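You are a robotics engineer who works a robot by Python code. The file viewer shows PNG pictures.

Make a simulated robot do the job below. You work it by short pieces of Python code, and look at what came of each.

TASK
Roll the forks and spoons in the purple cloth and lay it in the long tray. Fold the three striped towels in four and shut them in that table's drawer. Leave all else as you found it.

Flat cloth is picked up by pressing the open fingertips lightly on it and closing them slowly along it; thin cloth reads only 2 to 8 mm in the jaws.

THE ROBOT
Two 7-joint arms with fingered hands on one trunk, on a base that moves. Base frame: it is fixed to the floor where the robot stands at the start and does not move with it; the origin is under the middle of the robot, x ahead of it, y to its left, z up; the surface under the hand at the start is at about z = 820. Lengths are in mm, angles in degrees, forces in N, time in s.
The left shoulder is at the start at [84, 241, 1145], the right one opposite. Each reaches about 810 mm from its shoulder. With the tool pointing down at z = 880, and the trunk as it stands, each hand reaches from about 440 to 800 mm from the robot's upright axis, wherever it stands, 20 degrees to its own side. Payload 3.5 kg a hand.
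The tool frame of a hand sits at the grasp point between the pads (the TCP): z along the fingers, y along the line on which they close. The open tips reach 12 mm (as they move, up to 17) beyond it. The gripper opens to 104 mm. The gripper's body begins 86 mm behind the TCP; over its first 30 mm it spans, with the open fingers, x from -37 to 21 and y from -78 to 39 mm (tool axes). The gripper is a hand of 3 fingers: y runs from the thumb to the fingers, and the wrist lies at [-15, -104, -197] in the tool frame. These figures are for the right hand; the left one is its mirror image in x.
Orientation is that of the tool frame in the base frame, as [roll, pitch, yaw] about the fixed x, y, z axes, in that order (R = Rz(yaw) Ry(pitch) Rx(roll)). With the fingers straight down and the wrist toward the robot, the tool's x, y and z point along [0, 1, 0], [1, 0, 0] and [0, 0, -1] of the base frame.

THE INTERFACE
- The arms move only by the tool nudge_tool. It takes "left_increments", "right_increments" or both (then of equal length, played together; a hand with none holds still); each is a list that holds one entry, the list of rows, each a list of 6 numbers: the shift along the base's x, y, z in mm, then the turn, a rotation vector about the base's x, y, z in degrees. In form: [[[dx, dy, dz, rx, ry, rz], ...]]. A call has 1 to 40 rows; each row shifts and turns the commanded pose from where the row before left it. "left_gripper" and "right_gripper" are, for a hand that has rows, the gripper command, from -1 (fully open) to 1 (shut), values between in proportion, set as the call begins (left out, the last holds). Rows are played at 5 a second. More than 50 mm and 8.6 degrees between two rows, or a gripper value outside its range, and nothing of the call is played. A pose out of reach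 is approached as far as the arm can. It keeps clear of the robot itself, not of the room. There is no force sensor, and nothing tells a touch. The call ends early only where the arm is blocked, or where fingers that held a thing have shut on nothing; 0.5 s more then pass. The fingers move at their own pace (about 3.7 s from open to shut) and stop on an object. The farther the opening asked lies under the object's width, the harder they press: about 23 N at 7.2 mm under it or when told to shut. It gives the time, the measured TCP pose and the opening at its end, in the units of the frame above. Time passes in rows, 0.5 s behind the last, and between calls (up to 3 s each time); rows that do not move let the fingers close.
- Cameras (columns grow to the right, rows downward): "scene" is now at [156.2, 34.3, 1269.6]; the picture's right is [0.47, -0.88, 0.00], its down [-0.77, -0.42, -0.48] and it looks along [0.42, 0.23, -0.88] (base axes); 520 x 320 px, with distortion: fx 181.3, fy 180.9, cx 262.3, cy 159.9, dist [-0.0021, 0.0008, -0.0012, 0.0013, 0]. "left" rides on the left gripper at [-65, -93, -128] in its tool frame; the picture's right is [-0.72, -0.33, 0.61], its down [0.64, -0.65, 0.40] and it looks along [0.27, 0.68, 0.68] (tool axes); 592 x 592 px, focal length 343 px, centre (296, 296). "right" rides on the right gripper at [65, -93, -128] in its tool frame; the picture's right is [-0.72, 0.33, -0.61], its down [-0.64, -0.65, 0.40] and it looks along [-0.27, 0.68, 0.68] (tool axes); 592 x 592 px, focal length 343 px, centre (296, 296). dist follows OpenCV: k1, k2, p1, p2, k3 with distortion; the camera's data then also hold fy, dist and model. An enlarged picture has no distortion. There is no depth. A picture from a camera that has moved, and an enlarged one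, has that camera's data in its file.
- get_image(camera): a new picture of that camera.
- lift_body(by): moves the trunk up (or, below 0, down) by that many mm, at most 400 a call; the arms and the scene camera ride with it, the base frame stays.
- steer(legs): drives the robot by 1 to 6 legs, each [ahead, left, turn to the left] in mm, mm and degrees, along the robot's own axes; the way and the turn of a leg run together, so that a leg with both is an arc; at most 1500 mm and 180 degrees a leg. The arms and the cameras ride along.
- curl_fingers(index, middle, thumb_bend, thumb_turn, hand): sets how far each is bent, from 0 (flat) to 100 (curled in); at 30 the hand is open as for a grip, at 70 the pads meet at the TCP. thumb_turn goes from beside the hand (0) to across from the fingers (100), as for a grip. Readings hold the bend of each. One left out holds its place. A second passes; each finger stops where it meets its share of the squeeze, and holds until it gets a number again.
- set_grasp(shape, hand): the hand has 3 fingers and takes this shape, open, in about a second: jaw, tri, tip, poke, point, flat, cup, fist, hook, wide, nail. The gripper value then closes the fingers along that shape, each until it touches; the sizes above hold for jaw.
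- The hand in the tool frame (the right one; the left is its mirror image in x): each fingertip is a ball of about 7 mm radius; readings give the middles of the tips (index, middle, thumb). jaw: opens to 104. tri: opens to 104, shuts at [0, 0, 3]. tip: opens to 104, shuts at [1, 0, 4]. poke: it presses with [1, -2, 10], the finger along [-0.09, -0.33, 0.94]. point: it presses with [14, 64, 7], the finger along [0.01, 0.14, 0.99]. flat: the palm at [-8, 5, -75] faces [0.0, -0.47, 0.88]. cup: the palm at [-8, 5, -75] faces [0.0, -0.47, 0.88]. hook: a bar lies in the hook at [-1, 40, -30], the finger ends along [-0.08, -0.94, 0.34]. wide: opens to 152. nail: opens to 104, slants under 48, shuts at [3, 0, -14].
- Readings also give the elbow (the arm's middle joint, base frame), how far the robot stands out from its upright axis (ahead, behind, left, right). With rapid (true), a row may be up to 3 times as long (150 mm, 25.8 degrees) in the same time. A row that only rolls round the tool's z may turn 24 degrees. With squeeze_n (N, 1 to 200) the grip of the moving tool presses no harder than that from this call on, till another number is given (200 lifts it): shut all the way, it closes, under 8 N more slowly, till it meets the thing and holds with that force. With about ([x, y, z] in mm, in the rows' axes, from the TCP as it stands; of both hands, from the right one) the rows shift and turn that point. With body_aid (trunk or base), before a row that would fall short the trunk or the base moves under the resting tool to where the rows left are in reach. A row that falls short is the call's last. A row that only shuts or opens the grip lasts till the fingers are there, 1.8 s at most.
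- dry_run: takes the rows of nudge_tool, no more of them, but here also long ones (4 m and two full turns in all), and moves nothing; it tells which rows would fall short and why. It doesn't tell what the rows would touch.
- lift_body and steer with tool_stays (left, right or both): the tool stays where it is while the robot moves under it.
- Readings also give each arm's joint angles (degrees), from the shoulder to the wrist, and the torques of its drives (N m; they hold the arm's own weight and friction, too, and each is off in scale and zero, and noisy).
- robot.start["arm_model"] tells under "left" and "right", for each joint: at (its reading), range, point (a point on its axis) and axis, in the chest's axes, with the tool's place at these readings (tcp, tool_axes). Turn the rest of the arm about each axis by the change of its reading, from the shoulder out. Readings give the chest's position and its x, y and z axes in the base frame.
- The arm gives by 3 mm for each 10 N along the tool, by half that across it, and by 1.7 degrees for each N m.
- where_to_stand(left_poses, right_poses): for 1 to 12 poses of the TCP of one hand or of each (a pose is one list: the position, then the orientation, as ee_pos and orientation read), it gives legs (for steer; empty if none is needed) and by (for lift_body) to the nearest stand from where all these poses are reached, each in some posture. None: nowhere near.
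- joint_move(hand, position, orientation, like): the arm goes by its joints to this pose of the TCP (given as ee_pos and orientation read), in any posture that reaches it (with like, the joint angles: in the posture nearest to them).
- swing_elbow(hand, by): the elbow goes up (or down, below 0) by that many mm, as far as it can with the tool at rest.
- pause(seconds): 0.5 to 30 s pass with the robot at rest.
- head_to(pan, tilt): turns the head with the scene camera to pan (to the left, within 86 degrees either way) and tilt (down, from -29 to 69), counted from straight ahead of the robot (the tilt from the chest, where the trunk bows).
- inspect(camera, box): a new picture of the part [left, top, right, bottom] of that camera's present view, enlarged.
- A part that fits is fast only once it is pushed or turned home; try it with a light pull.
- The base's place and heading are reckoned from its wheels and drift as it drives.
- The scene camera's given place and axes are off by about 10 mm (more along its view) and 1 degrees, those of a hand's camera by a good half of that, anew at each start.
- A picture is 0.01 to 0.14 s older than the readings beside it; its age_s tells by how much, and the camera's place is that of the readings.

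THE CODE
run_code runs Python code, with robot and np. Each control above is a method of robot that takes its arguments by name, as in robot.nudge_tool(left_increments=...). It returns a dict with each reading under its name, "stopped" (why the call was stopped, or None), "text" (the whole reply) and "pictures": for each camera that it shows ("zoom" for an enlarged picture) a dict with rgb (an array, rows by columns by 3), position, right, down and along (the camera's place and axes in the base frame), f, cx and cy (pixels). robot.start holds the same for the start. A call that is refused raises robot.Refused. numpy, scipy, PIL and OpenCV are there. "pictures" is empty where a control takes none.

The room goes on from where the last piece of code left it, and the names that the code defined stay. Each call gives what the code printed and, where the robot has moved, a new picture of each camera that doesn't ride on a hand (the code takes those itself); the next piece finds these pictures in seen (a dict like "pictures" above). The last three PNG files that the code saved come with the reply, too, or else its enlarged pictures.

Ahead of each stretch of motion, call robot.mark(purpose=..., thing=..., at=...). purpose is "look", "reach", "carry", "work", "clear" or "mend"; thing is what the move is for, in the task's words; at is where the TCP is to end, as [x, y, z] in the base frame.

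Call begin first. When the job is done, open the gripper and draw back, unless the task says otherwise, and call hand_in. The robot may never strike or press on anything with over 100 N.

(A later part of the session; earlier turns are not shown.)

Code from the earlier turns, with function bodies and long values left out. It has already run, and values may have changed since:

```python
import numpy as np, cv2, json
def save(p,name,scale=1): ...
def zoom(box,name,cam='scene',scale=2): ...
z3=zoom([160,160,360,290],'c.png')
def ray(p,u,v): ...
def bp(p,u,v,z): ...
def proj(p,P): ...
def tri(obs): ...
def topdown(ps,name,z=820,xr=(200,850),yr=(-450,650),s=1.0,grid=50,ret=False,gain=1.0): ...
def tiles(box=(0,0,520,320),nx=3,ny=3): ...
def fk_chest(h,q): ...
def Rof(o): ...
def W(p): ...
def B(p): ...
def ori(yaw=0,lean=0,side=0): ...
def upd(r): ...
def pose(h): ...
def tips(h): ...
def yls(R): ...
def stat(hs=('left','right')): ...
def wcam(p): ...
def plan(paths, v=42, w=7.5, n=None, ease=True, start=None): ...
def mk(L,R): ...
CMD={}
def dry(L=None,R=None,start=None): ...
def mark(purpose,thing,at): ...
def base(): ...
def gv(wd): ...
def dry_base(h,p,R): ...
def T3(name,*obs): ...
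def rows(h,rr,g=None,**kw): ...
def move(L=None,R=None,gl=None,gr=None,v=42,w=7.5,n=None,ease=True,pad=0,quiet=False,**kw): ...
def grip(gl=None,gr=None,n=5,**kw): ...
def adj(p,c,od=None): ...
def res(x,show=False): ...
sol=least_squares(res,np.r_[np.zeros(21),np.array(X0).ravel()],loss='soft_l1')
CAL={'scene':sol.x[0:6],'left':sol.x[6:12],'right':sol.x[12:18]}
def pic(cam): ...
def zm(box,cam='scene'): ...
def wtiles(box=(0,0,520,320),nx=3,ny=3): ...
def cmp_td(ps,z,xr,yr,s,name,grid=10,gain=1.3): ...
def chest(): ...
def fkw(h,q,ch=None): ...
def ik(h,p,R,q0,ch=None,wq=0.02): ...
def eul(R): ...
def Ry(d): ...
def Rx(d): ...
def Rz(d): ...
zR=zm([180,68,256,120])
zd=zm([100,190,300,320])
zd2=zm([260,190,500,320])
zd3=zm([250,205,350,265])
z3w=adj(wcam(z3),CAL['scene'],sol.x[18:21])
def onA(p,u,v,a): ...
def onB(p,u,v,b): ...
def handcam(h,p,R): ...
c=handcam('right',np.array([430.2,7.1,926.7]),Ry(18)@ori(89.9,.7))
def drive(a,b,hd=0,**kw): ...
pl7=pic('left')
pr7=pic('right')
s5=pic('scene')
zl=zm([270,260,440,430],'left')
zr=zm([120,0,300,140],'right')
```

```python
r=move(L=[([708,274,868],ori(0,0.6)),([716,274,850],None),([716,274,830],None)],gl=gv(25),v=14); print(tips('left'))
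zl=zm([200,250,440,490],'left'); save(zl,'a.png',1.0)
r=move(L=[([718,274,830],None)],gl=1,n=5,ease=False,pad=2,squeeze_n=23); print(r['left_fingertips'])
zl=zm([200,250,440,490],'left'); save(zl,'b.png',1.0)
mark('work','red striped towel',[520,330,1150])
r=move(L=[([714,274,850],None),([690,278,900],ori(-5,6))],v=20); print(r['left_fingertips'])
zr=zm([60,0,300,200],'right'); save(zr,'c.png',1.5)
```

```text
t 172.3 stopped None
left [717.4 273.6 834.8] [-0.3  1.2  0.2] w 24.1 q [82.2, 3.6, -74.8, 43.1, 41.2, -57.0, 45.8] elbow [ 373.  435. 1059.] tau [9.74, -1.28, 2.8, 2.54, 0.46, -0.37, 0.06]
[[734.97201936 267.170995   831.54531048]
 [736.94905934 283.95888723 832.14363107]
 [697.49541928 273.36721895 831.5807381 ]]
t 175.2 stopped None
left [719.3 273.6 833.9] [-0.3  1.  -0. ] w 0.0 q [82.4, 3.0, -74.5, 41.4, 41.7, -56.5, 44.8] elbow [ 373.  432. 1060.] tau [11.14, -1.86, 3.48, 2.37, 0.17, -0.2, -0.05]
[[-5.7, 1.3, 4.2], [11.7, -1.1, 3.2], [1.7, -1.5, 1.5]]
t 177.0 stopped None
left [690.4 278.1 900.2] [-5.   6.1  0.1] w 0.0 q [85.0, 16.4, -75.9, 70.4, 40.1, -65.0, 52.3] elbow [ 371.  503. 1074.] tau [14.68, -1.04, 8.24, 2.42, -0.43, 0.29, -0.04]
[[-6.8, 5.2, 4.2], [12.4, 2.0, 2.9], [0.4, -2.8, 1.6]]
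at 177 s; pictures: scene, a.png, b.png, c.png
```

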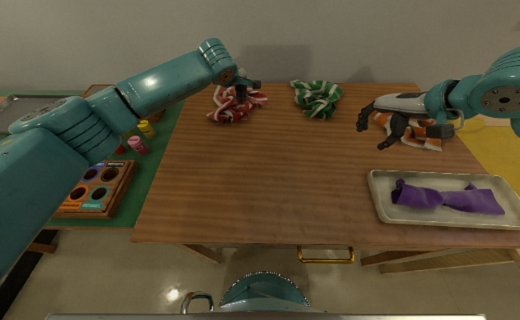

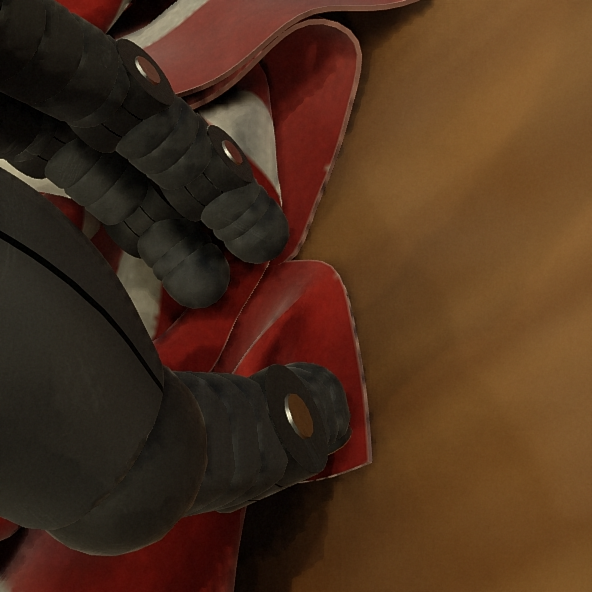

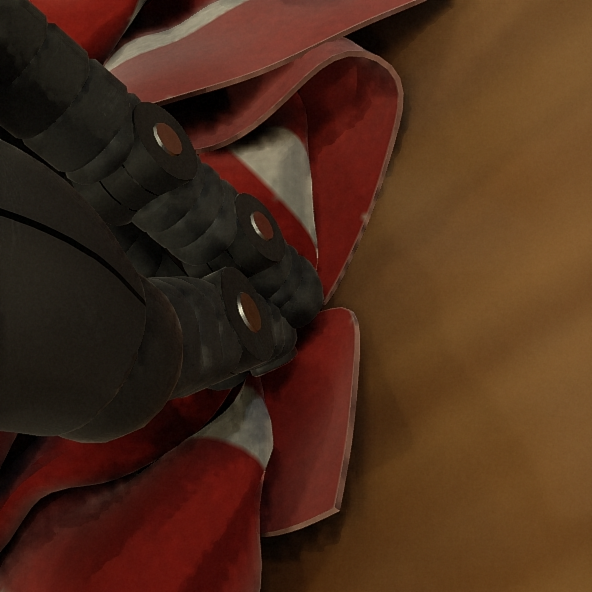

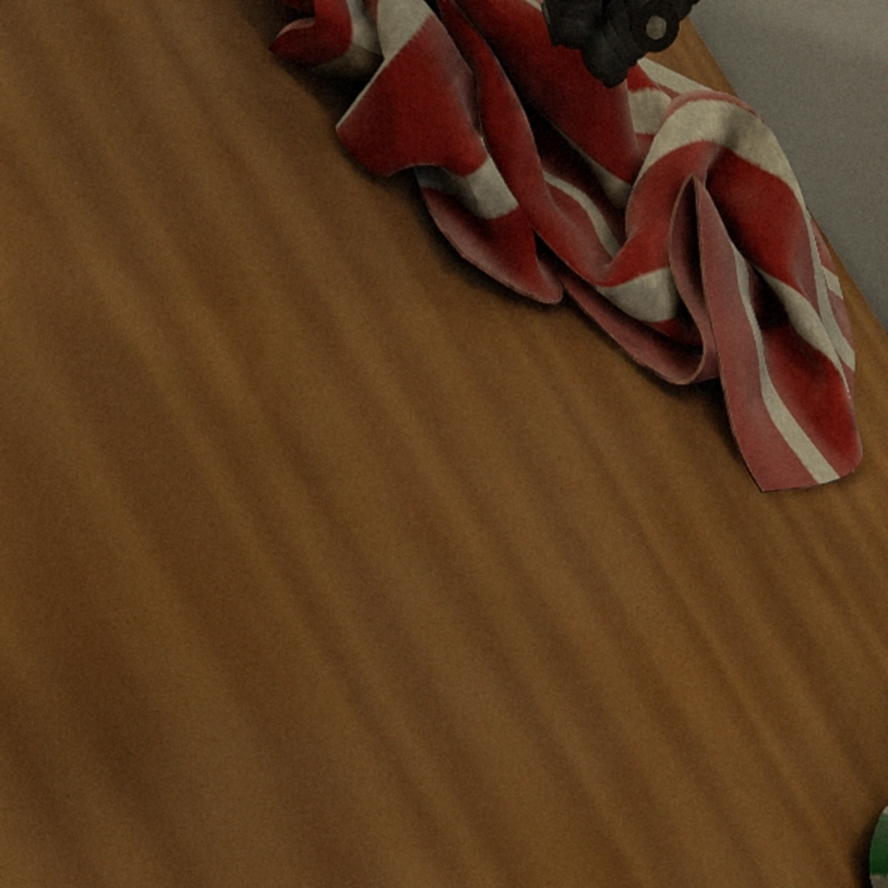

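```python
mark('mend','red striped towel',[695,272,830])
r=move(L=[([665,278,895],ori(0,0.6))],gl=gv(36),n=3,pad=4,quiet=True)
pl7=pic('left'); zl=zm([270,260,440,430],'left'); save(zl,'a.png',1.5)
cmp_td([zl,zr],824,(640,780),(200,340),4,'b.png')
```

```text
at 179 s; pictures: scene, a.png, b.png
```

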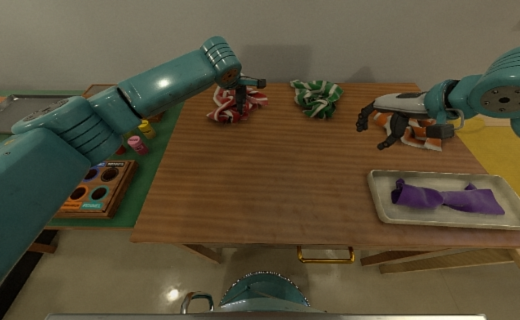

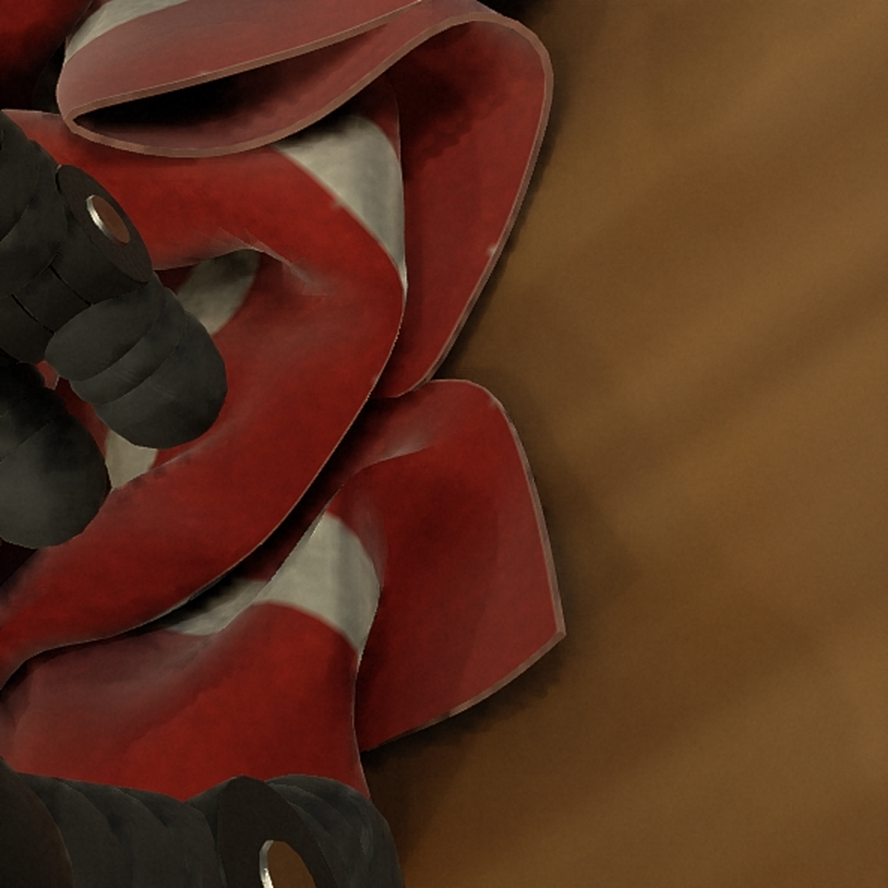

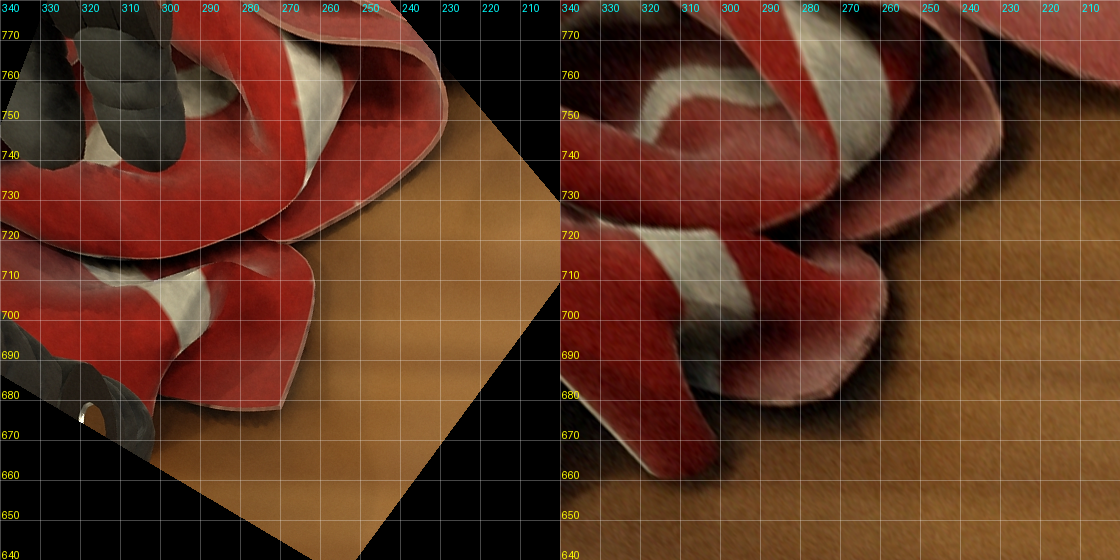

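```python
r=move(L=[([700,275,862],ori(-6,4)),([702,275,848],None),([702,275,830.5],None)],gl=gv(25),v=14); print(tips('left'))
zl=zm([200,250,440,490],'left'); save(zl,'a.png',1.0)
r=move(L=[([713,274,830.5],ori(-6,3))],gl=1,n=5,ease=False,pad=2); print(r['left_fingertips'])
zl=zm([200,250,440,490],'left'); save(zl,'b.png',1.0)
zr=zm([60,0,300,200],'right'); save(zr,'c.png',1.5)
```

```text
t 180.5 stopped None
left [702.7 274.6 835. ] [-6.1  3.9 -0.2] w 23.8 q [80.9, 11.1, -77.7, 56.6, 40.9, -55.5, 47.5] elbow [ 369.  475. 1052.] tau [11.36, -1.02, 4.45, 1.55, 0.0, -0.08, -0.08]
[[721.35833857 266.70695118 832.93437459]
 [723.32563159 283.79246717 832.28252995]
 [682.73937414 277.26177737 830.41818096]]
t 182.4 stopped None
left [714.2 273.8 834.4] [-6.2  3.3  0.1] w 0.0 q [81.8, 7.9, -77.1, 49.7, 43.0, -53.8, 43.4] elbow [ 372.  458. 1056.] tau [11.97, -0.32, 4.49, 2.55, -0.12, 0.08, 0.1]
[[-5.1, -3.9, 1.7], [9.9, 3.8, 4.0], [2.6, -4.1, 2.5]]
at 182 s; pictures: scene, a.png, b.png, c.png
```

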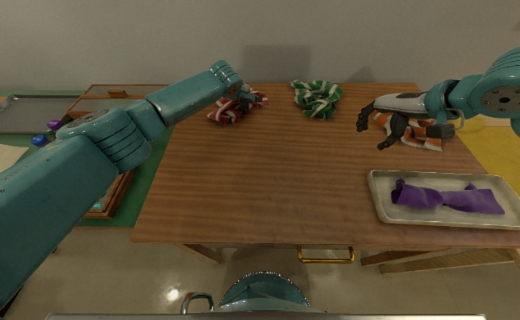

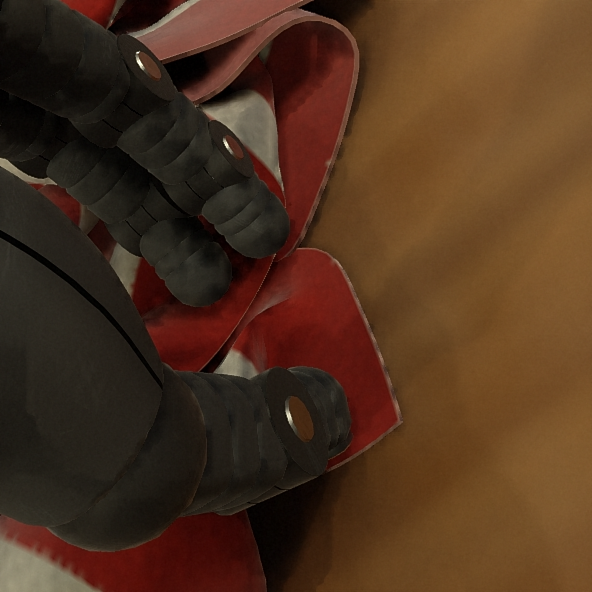

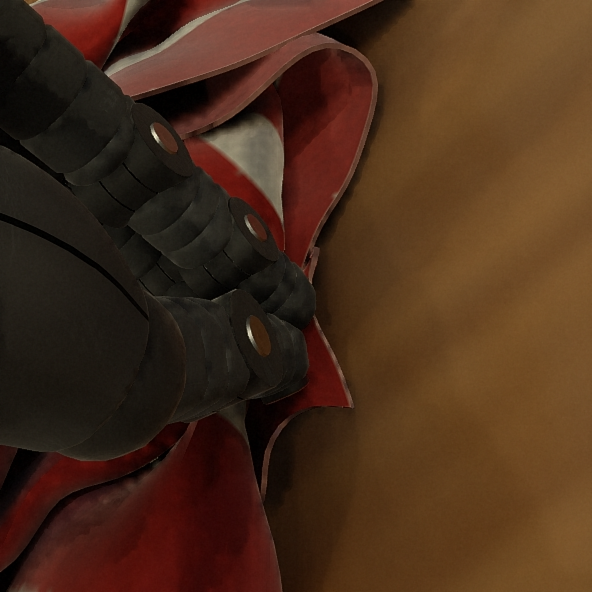

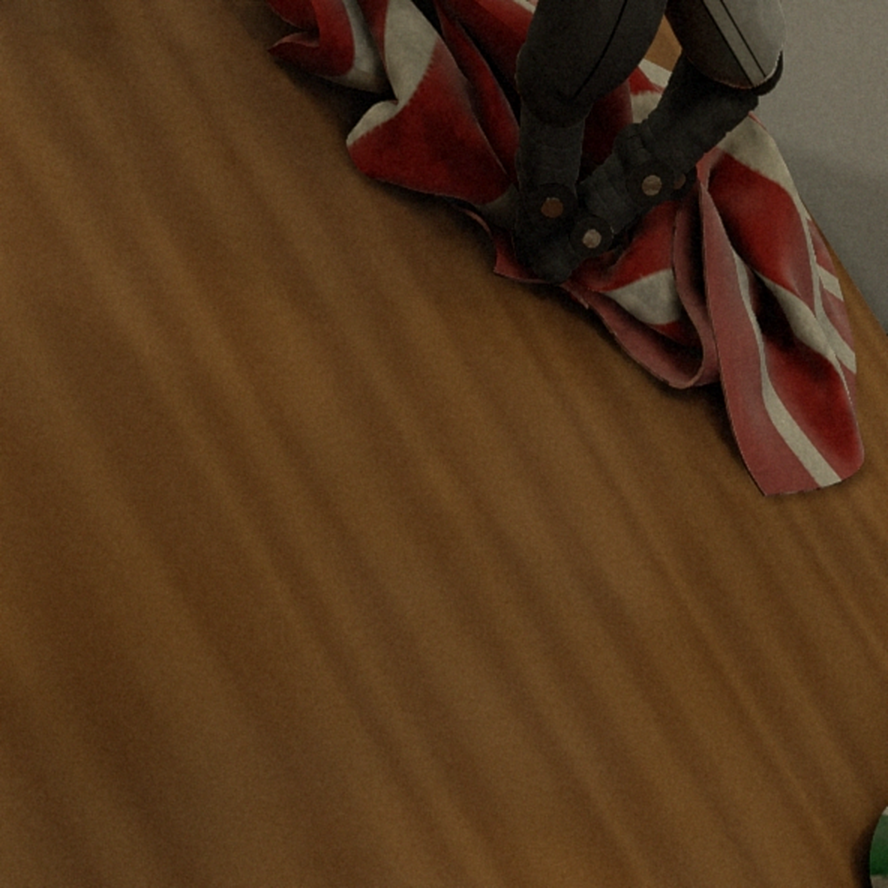

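```python
r=move(L=[([712,274,850],None),([690,278,885],ori(-5,4))],v=16); print(r['left_fingertips'])
zr=zm([60,0,300,200],'right'); save(zr,'c.png',1.5)
zl=zm([240,240,440,440],'left'); save(zl,'a.png',1.5)
```

```text
t 184.1 stopped None
left [690.9 278.  885.3] [-4.8  3.9  0.2] w 0.0 q [84.1, 14.8, -75.4, 66.7, 41.2, -64.7, 50.2] elbow [ 372.  494. 1069.] tau [14.96, -0.68, 8.24, 2.52, -0.4, 0.23, -0.05]
[[-5.5, -4.4, 1.6], [9.9, 3.8, 4.0], [3.2, -2.8, 3.0]]
at 184 s; pictures: scene, c.png, a.png
```

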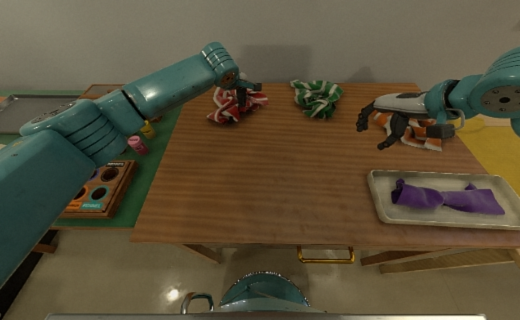

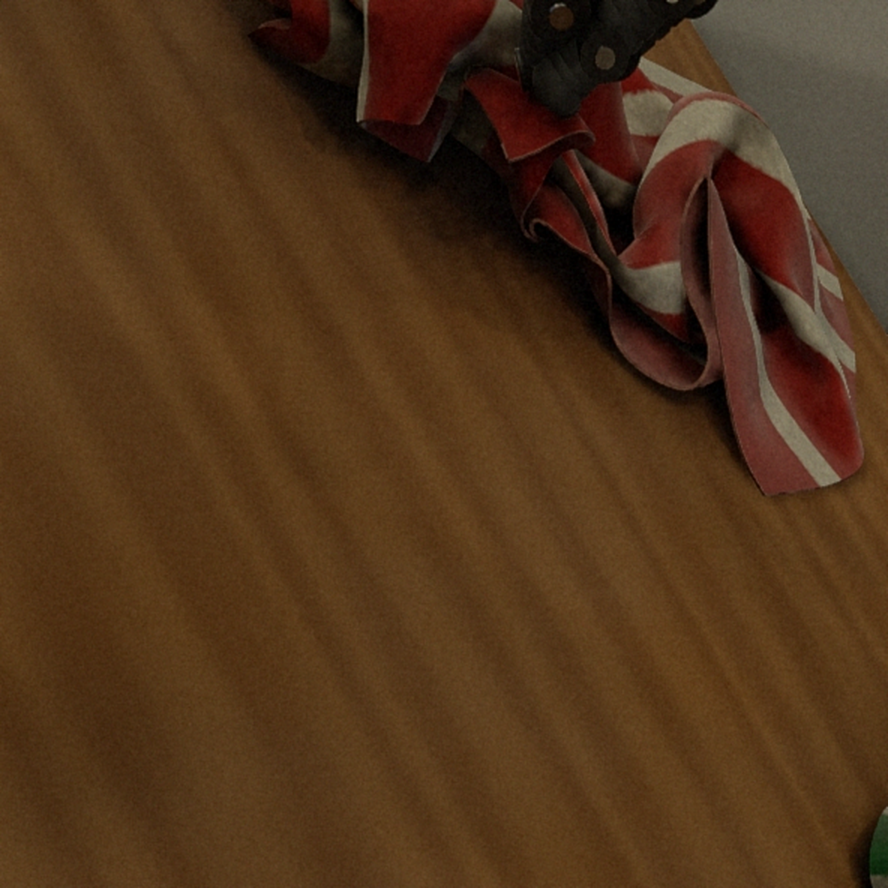

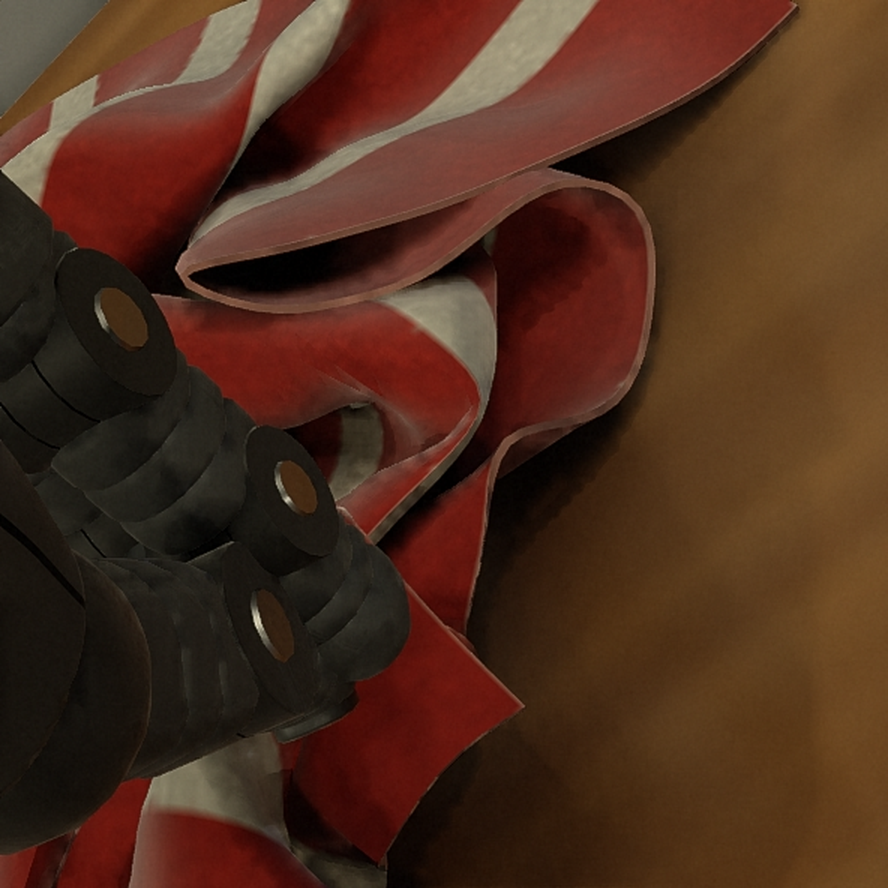

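```python
L=[([660,290,980],ori(-12,12)),([590,300,1100],ori(-25,22)),([540,300,1200],ori(-35,28))]
t=dry(L=L,start=CMD)
mark('work','red striped towel',[540,300,1200])
r=move(L=L,R=[([470,-50,955],ori(35)),([450,-30,960],ori(50,10)),([430,-10,965],ori(62,20))],v=35); print(r['left_fingertips'])
r=upd(robot.head_to(pan=0,tilt=42))
s5=pic('scene'); zs=zm([110,10,310,220]); save(zs,'a.png',2)
pl7=pic('left'); pr7=pic('right'); save(pl7,'b.png',1.5); save(pr7,'c.png',1.5)
```

```text
every row is in reach
left fingertips at the last pose, as now bent (base frame): [[455.0, 408.0, 1197.0], [469.0, 419.0, 1199.0], [461.0, 415.0, 1196.0]]
t 186.9 stopped None
left [ 540.1  299.9 1200.9] [-35.2  27.8   0.2] w 0.0 q [103.6, 44.2, -56.2, 114.0, 69.9, -68.5, 36.4] elbow [ 313.  637. 1174.] tau [10.55, -0.51, 8.21, -0.76, -0.6, 0.56, 0.06]
right [430.  -10.5 965. ] [62.1 20.2 -0.2] w 49.3 q [30.1, 76.4, -19.5, 128.1, 103.5, -45.2, -27.8] elbow [ 142. -330. 1078.] tau [6.06, 7.88, 5.99, 0.87, 0.21, 0.46, 0.1]
[[-6.1, -5.2, 1.8], [10.2, 4.6, 4.6], [2.5, -1.5, 1.8]]
at 189 s; pictures: scene, a.png, b.png, c.png
```

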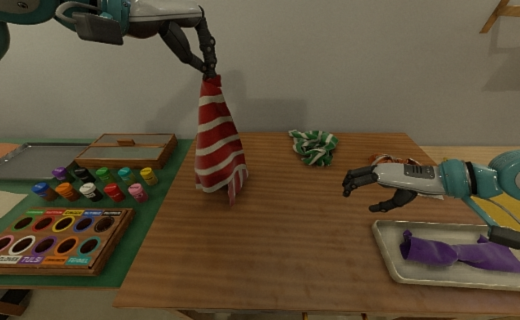

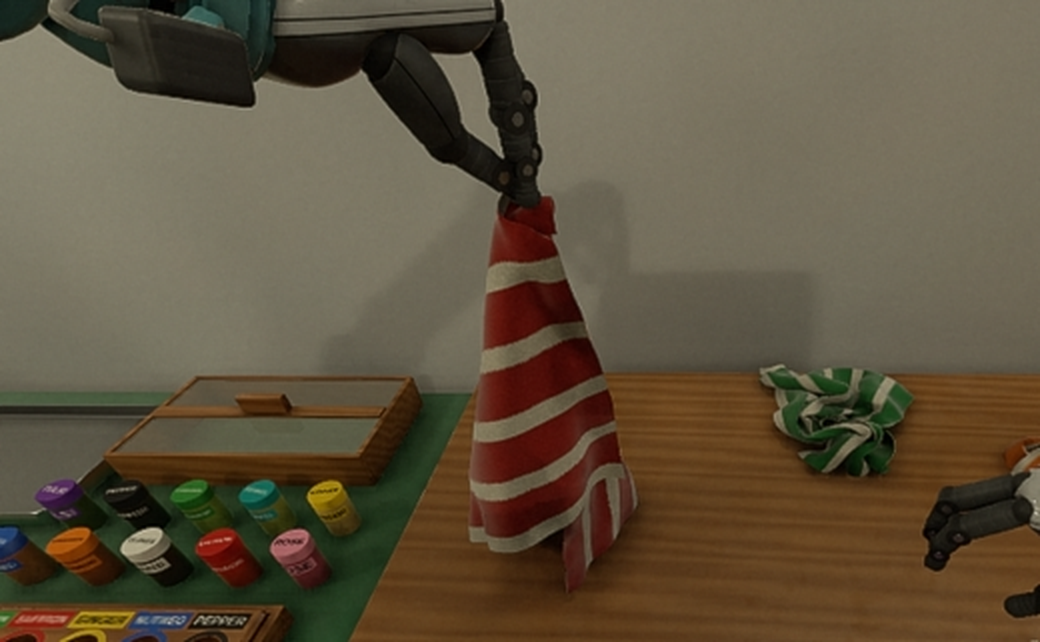

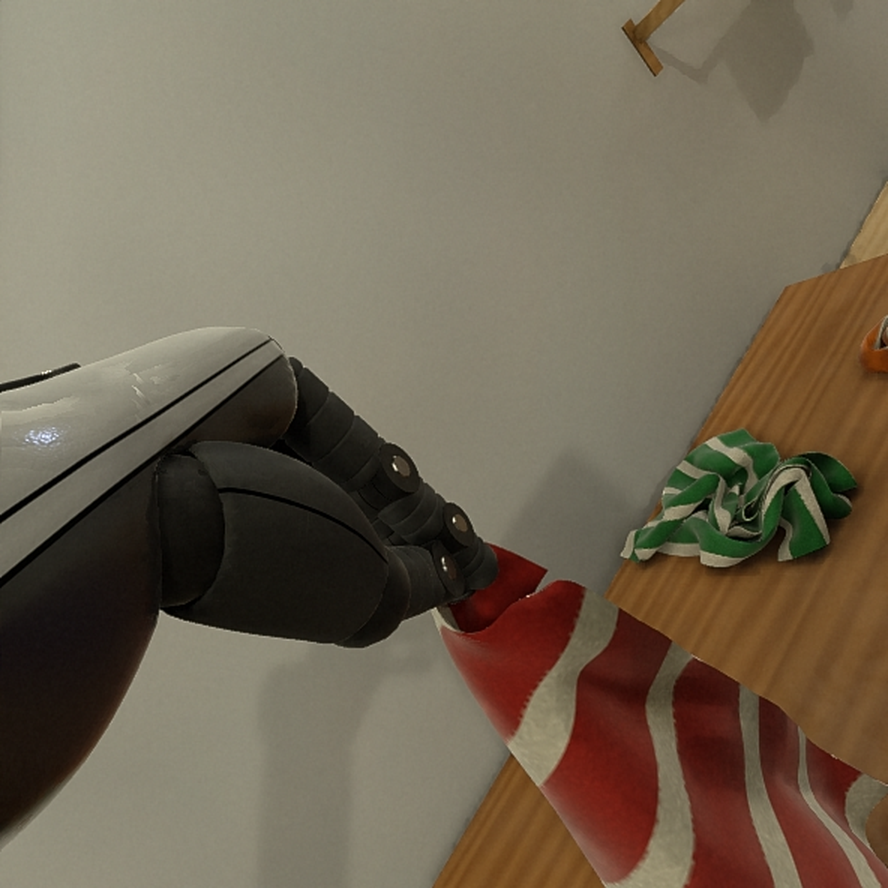

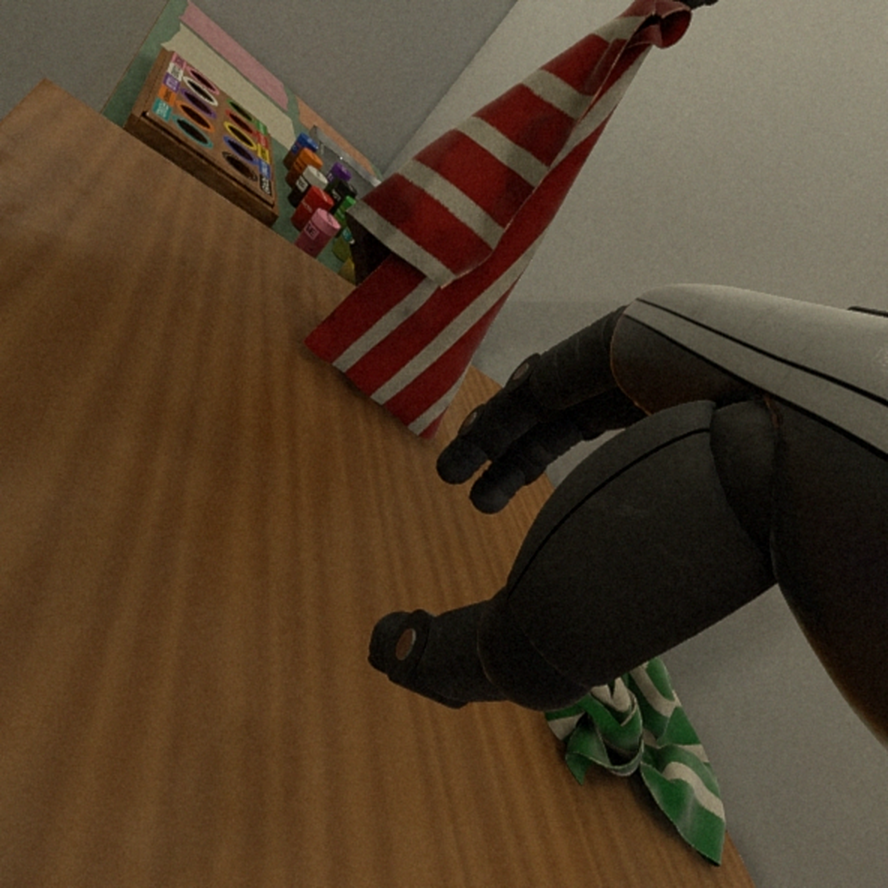

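```python
cB=T3('B',(zs,570,592,2),(pr7,305,343,1.5)); cC=T3('white',(zs,622,462,2),(pr7,443,285,1.5)); T3('lowright',(zs,637,500,2),(pr7,430,437,1.5))
t=tips('left'); P=(t[1]+t[2])/2; print(P,np.linalg.norm(cB-P),np.linalg.norm(cC-P))
zr=zm([180,100,360,300],'right'); save(zr,'a.png',1.5)
zs2=zm([180,135,270,215]); save(zs2,'b.png',2)
zs3=zm([180,55,245,110]); save(zs3,'c.png',2)
```

```text
B [512.7 322.9 820.2] [3.2, 3.2]
white [546.4 263.2 962.9] [8.4, 8.4]
lowright [648.1 261.4 822.9] [3.7, 3.7]
[ 546.472279    303.46302914 1198.20332622] 379.9671356604652 238.68575222681196
at 192 s; pictures: a.png, b.png, c.png
```

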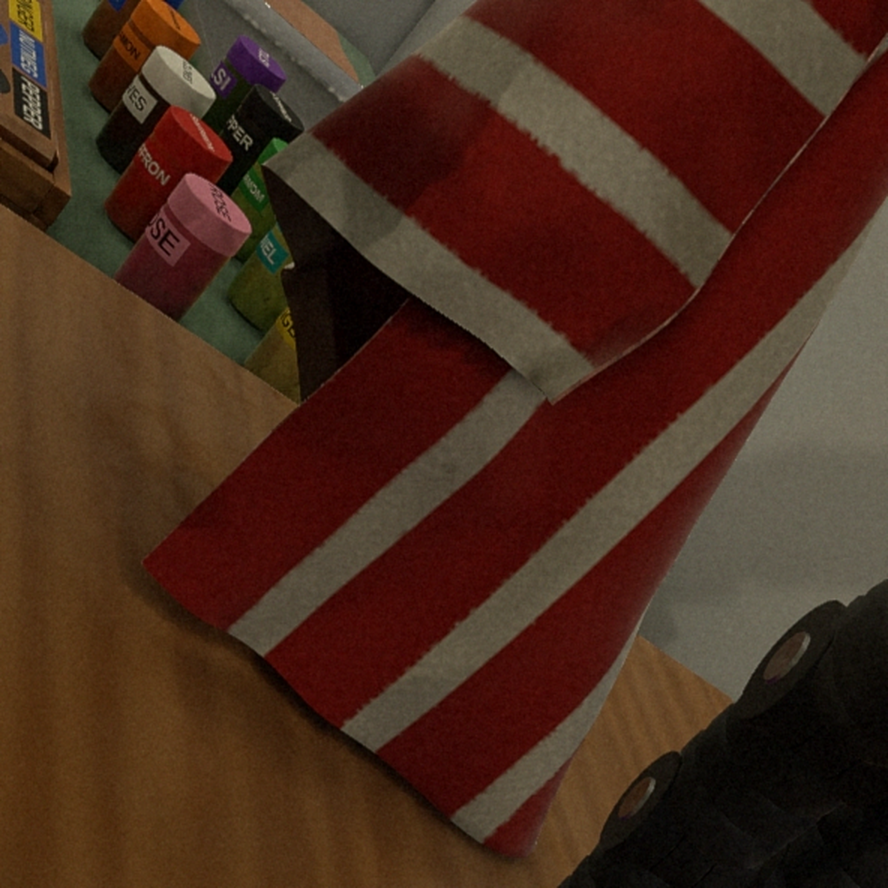

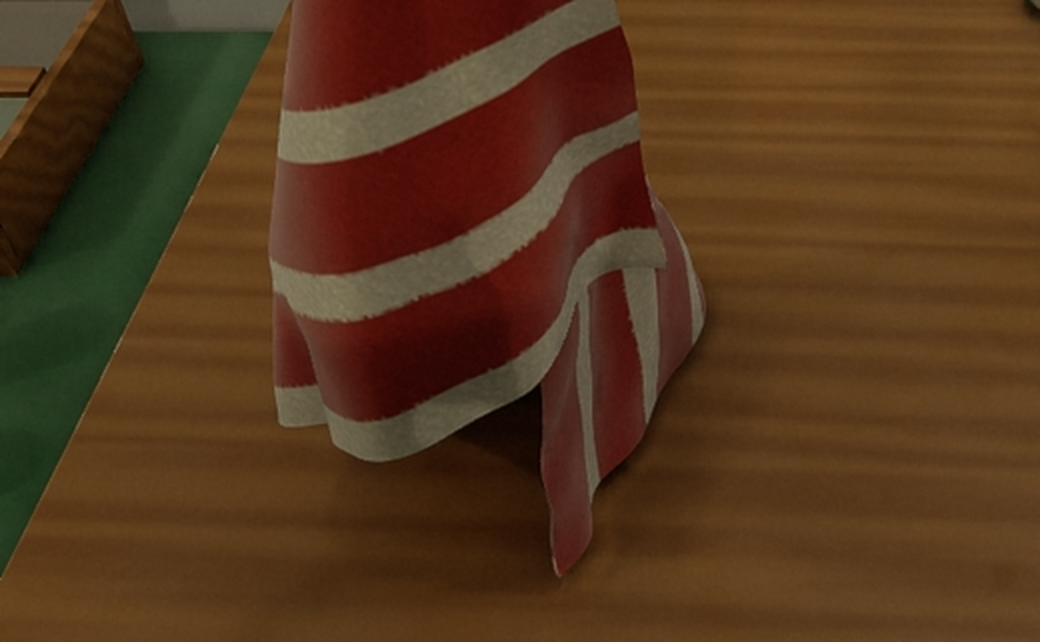

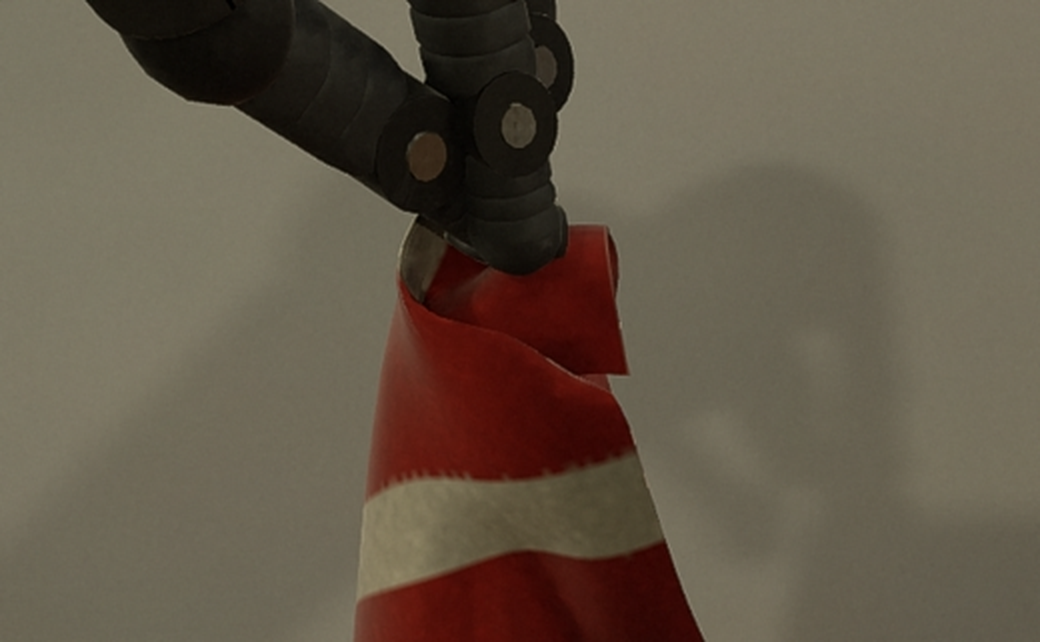

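```python
L=[([530,280,1280],ori(-15,32)),([520,250,1310],ori(22,35))]
R=[([440,10,950],ori(25,10,35)),([450,60,940],ori(-15,0,65))]
t=dry(L=L,R=R,start=CMD)
if 'every row' in t:
    mark('reach','red striped towel, second corner',[490,210,935])
    r=move(L=L,R=R,v=30,w=6,pad=3); print(r['left_fingertips'])
    s5=pic('scene'); zs=zm([150,20,330,220]); save(zs,'a.png',2)
    pr7=pic('right'); save(pr7,'c.png',1.5)
```

```text
every row is in reach
left fingertips at the last pose, as now bent (base frame): [[454.0, 352.0, 1306.0], [452.0, 371.0, 1309.0], [451.0, 361.0, 1308.0]]
right fingertips at the last pose, as now bent (base frame): [[458.0, 163.0, 944.0], [458.0, 156.0, 929.0], [393.0, 162.0, 939.0]]
t 195.8 stopped None
left [ 520.3  250.1 1310.6] [21.8 35.   0.1] w 0.0 q [146.1, 9.1, -88.0, 92.5, 62.8, -109.2, 89.6] elbow [ 293.  463. 1362.] tau [8.98, 3.41, 6.35, -3.02, -1.16, -0.08, 0.05]
right [450.5  59.8 939.8] [-14.9  -0.   64.9] w 49.3 q [3.7, 51.0, -12.5, 138.7, 34.2, -37.6, 89.9] elbow [  95. -270.  948.] tau [3.33, 7.09, 4.86, 4.44, -0.14, 0.8, -0.06]
[[-5.7, -4.4, 1.6], [9.8, 6.0, 4.9], [2.6, -0.1, 2.3]]
at 196 s; pictures: scene, a.png, c.png
```

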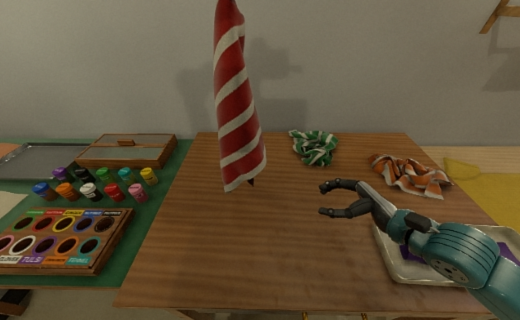

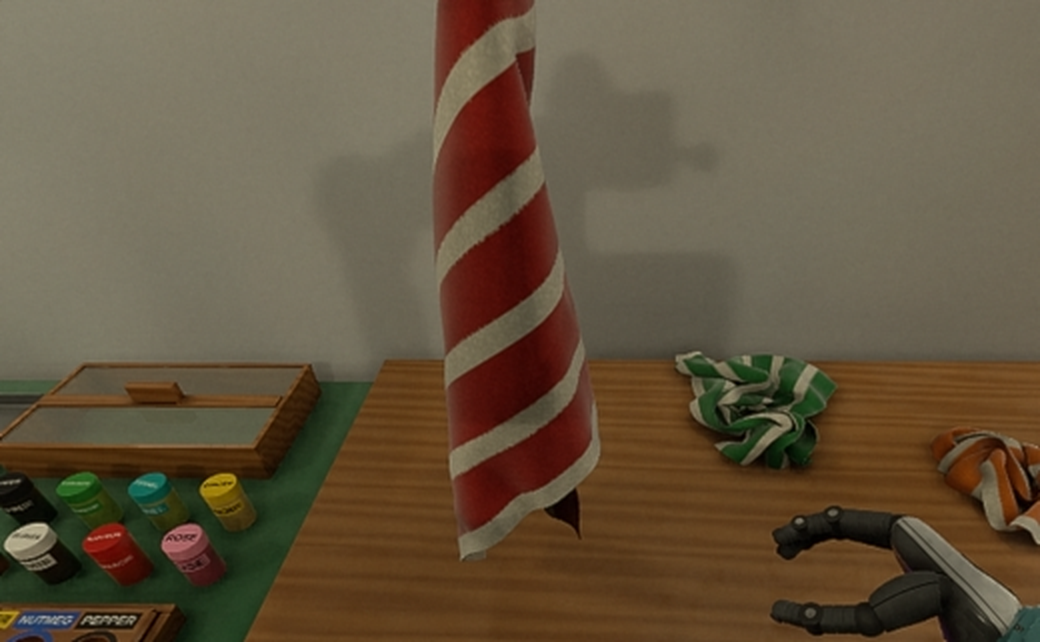

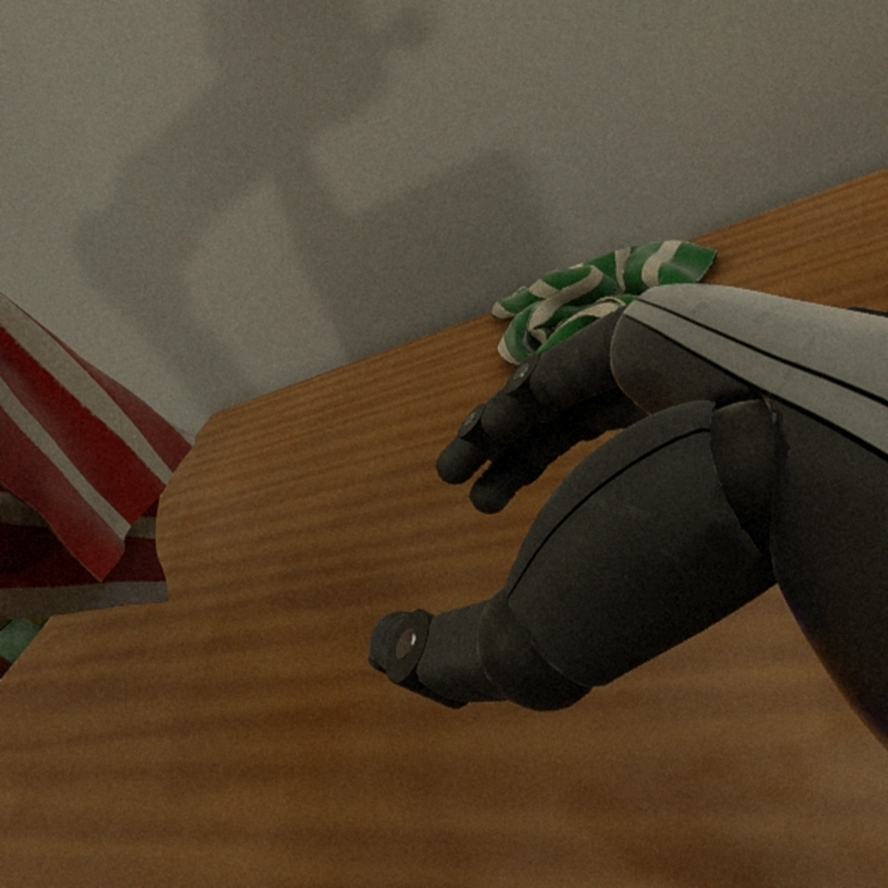

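```python
zs=zm([210,130,290,205]); save(zs,'a.png',2)
zr=zm([0,230,200,430],'right'); save(zr,'c.png',1.5)
```

```text
at 200 s; pictures: a.png, c.png
```

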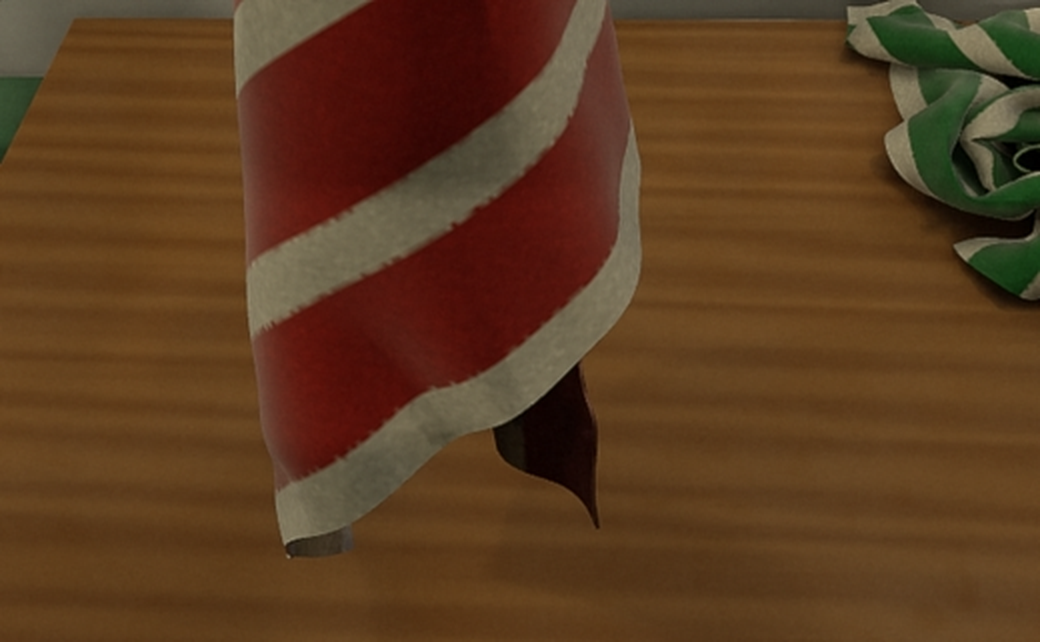

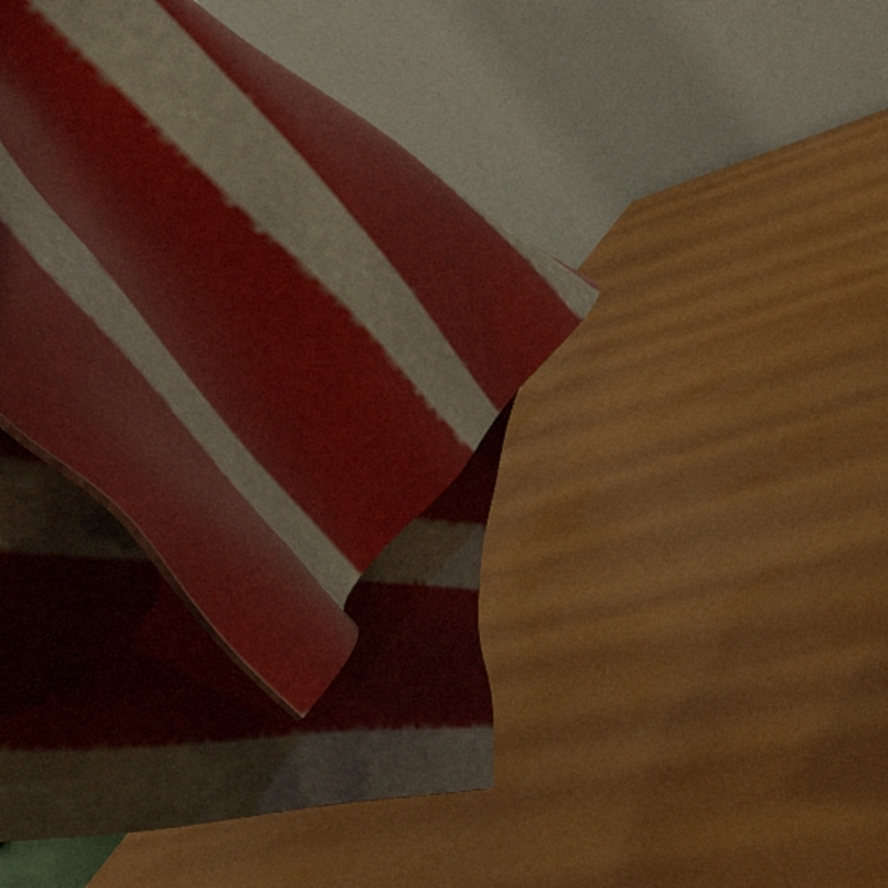

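```python
c0=T3('tip',(zs,599,528,2),(zr,303,717,1.5)); c1=T3('cross',(zs,524,470,2),(zr,345,608,1.5)); c2=T3('cross2',(zs,497,450,2),(zr,362,575,1.5)); c3=T3('up',(zs,596,425,2),(zr,130,525,1.5))
T3('diag',(zs,288,556,2),(zr,493,789,1.5))
```

```text
tip [464.6 216.4 946.8] [1.5, 1.5]
cross [493.8 239.5 940.2] [0.3, 0.3]
cross2 [505.3 248.5 936.9] [0.9, 0.9]
up [471.2 217.1 982.1] [2.4, 2.4]
diag [541.3 334.  838.6] [3.1, 3.1]
at 200 s; pictures: none, as the robot has not moved
```

```python
e2=(c1-c0)/np.linalg.norm(c1-c0); e1=(c3-c0)/np.linalg.norm(c3-c0)
P=c0+14*e2+18*e1; Rg=ori(-30,0,68); Tg=P-Rg@[0,0,3.5]
R=[(Tg-Rg[:,2]*75,Rg),(Tg-Rg[:,2]*30,None),(Tg,None)]
t=dry(R=R,start=CMD)
if 'every row' in t:
    r=move(R=R,gr=gv(38),v=24)
    zr=zm([130,230,400,500],'right'); save(zr,'a.png',1.2)
    r=grip(gr=1,n=1,squeeze_n=23); print(r['right_fingertips'],r['left_fingertips'])
    zr=zm([130,230,400,500],'right'); save(zr,'b.png',1.2)
    zs=zm([200,120,330,215]); save(zs,'c.png',2)
```

```text
right hand would fall short: row 1, 2, 3 (row 1: joint 4 at its end (1 is at the shoulder); short by 15.0 mm and 2.0 degrees; another posture of the arm reaches the last pose; with body_aid the robot looks for a place from which the rows are in reach)
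right fingertips at the last pose, as now bent (base frame): [[449.0, 319.0, 968.0], [447.0, 313.0, 952.0], [386.0, 335.0, 962.0]]
at 202 s; pictures: scene
```

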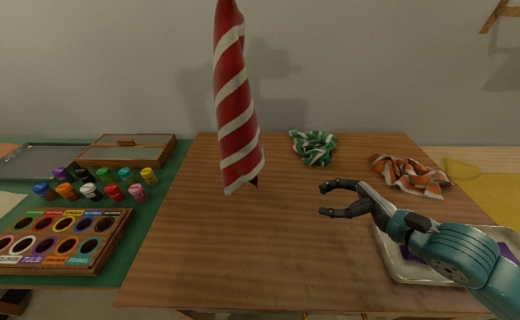

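```python
zs=zm([210,130,290,205]); save(zs,'a.png',2)
zr=zm([0,230,200,430],'right'); save(zr,'c.png',1.5)
print(proj(zs,c0)*2,proj(zr,c0)*1.5)
```

```text
[598.15457367 533.30170563] [304.7052793 706.0394215]
at 202 s; pictures: a.png, c.png
```

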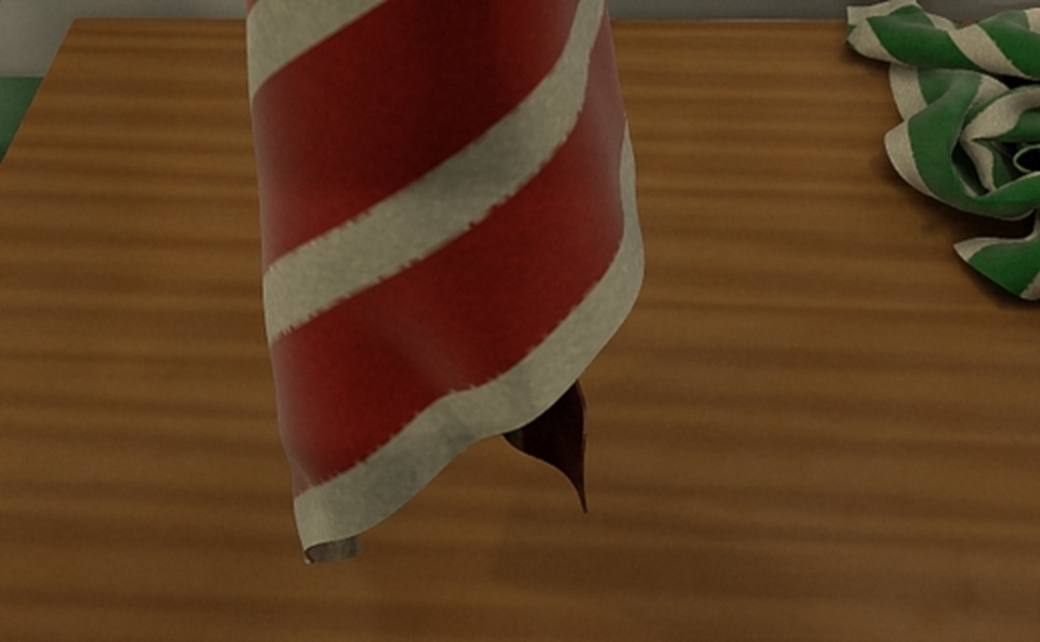

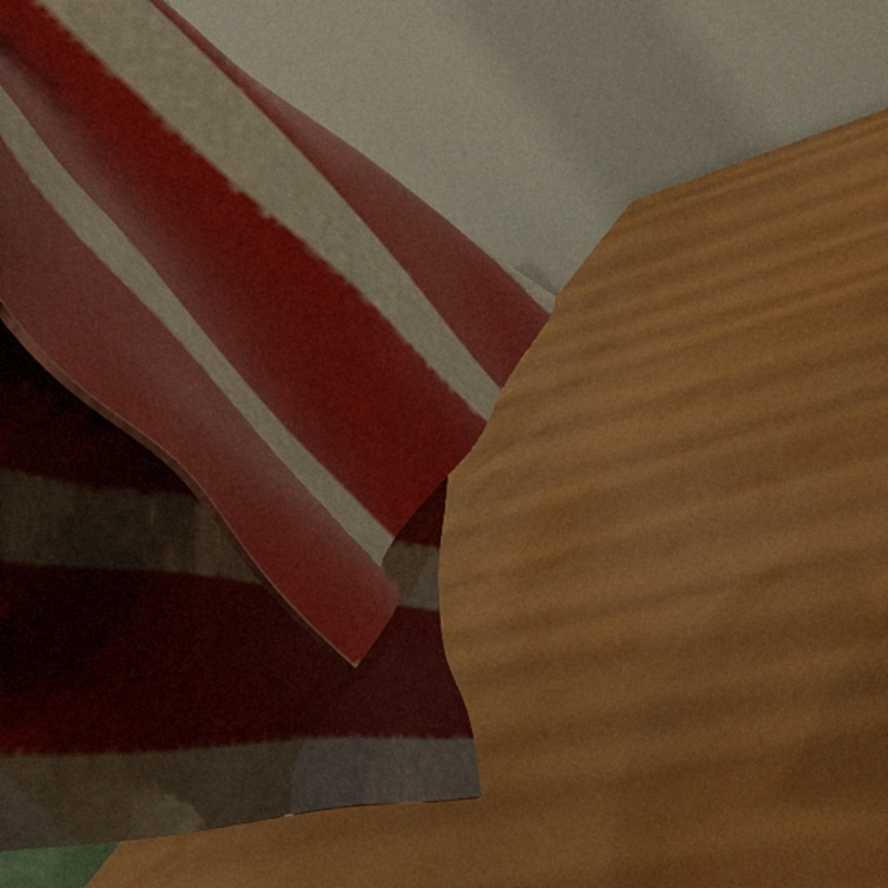

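```python
Rg=ori(-24,0,68)
r=move(L=[([548,250,1280],None)],R=[([488,150,940],Rg)],v=22,pad=4); print(r['left_fingertips'])
zs=zm([210,130,310,205]); save(zs,'a.png',2)
zr=zm([60,230,330,500],'right'); save(zr,'c.png',1.5)
```

```text
t 203.6 stopped None
left [ 548.4  250.1 1280.3] [21.7 34.9  0.1] w 0.0 q [144.7, 9.0, -93.9, 92.7, 62.1, -103.9, 92.8] elbow [ 301.  463. 1354.] tau [10.1, 3.63, 6.44, -3.21, -1.19, -0.17, 0.08]
right [488.2 150.1 940.3] [-23.8  -0.2  67.8] w 49.3 q [13.8, 21.2, -26.5, 134.7, 6.9, -55.2, 92.1] elbow [ 131. -135.  861.] tau [4.87, 1.69, 2.64, 5.3, -0.23, 0.75, -0.03]
[[-5.7, -4.4, 1.6], [9.8, 6.0, 4.9], [4.1, -0.4, 1.0]]
at 204 s; pictures: scene, a.png, c.png
```

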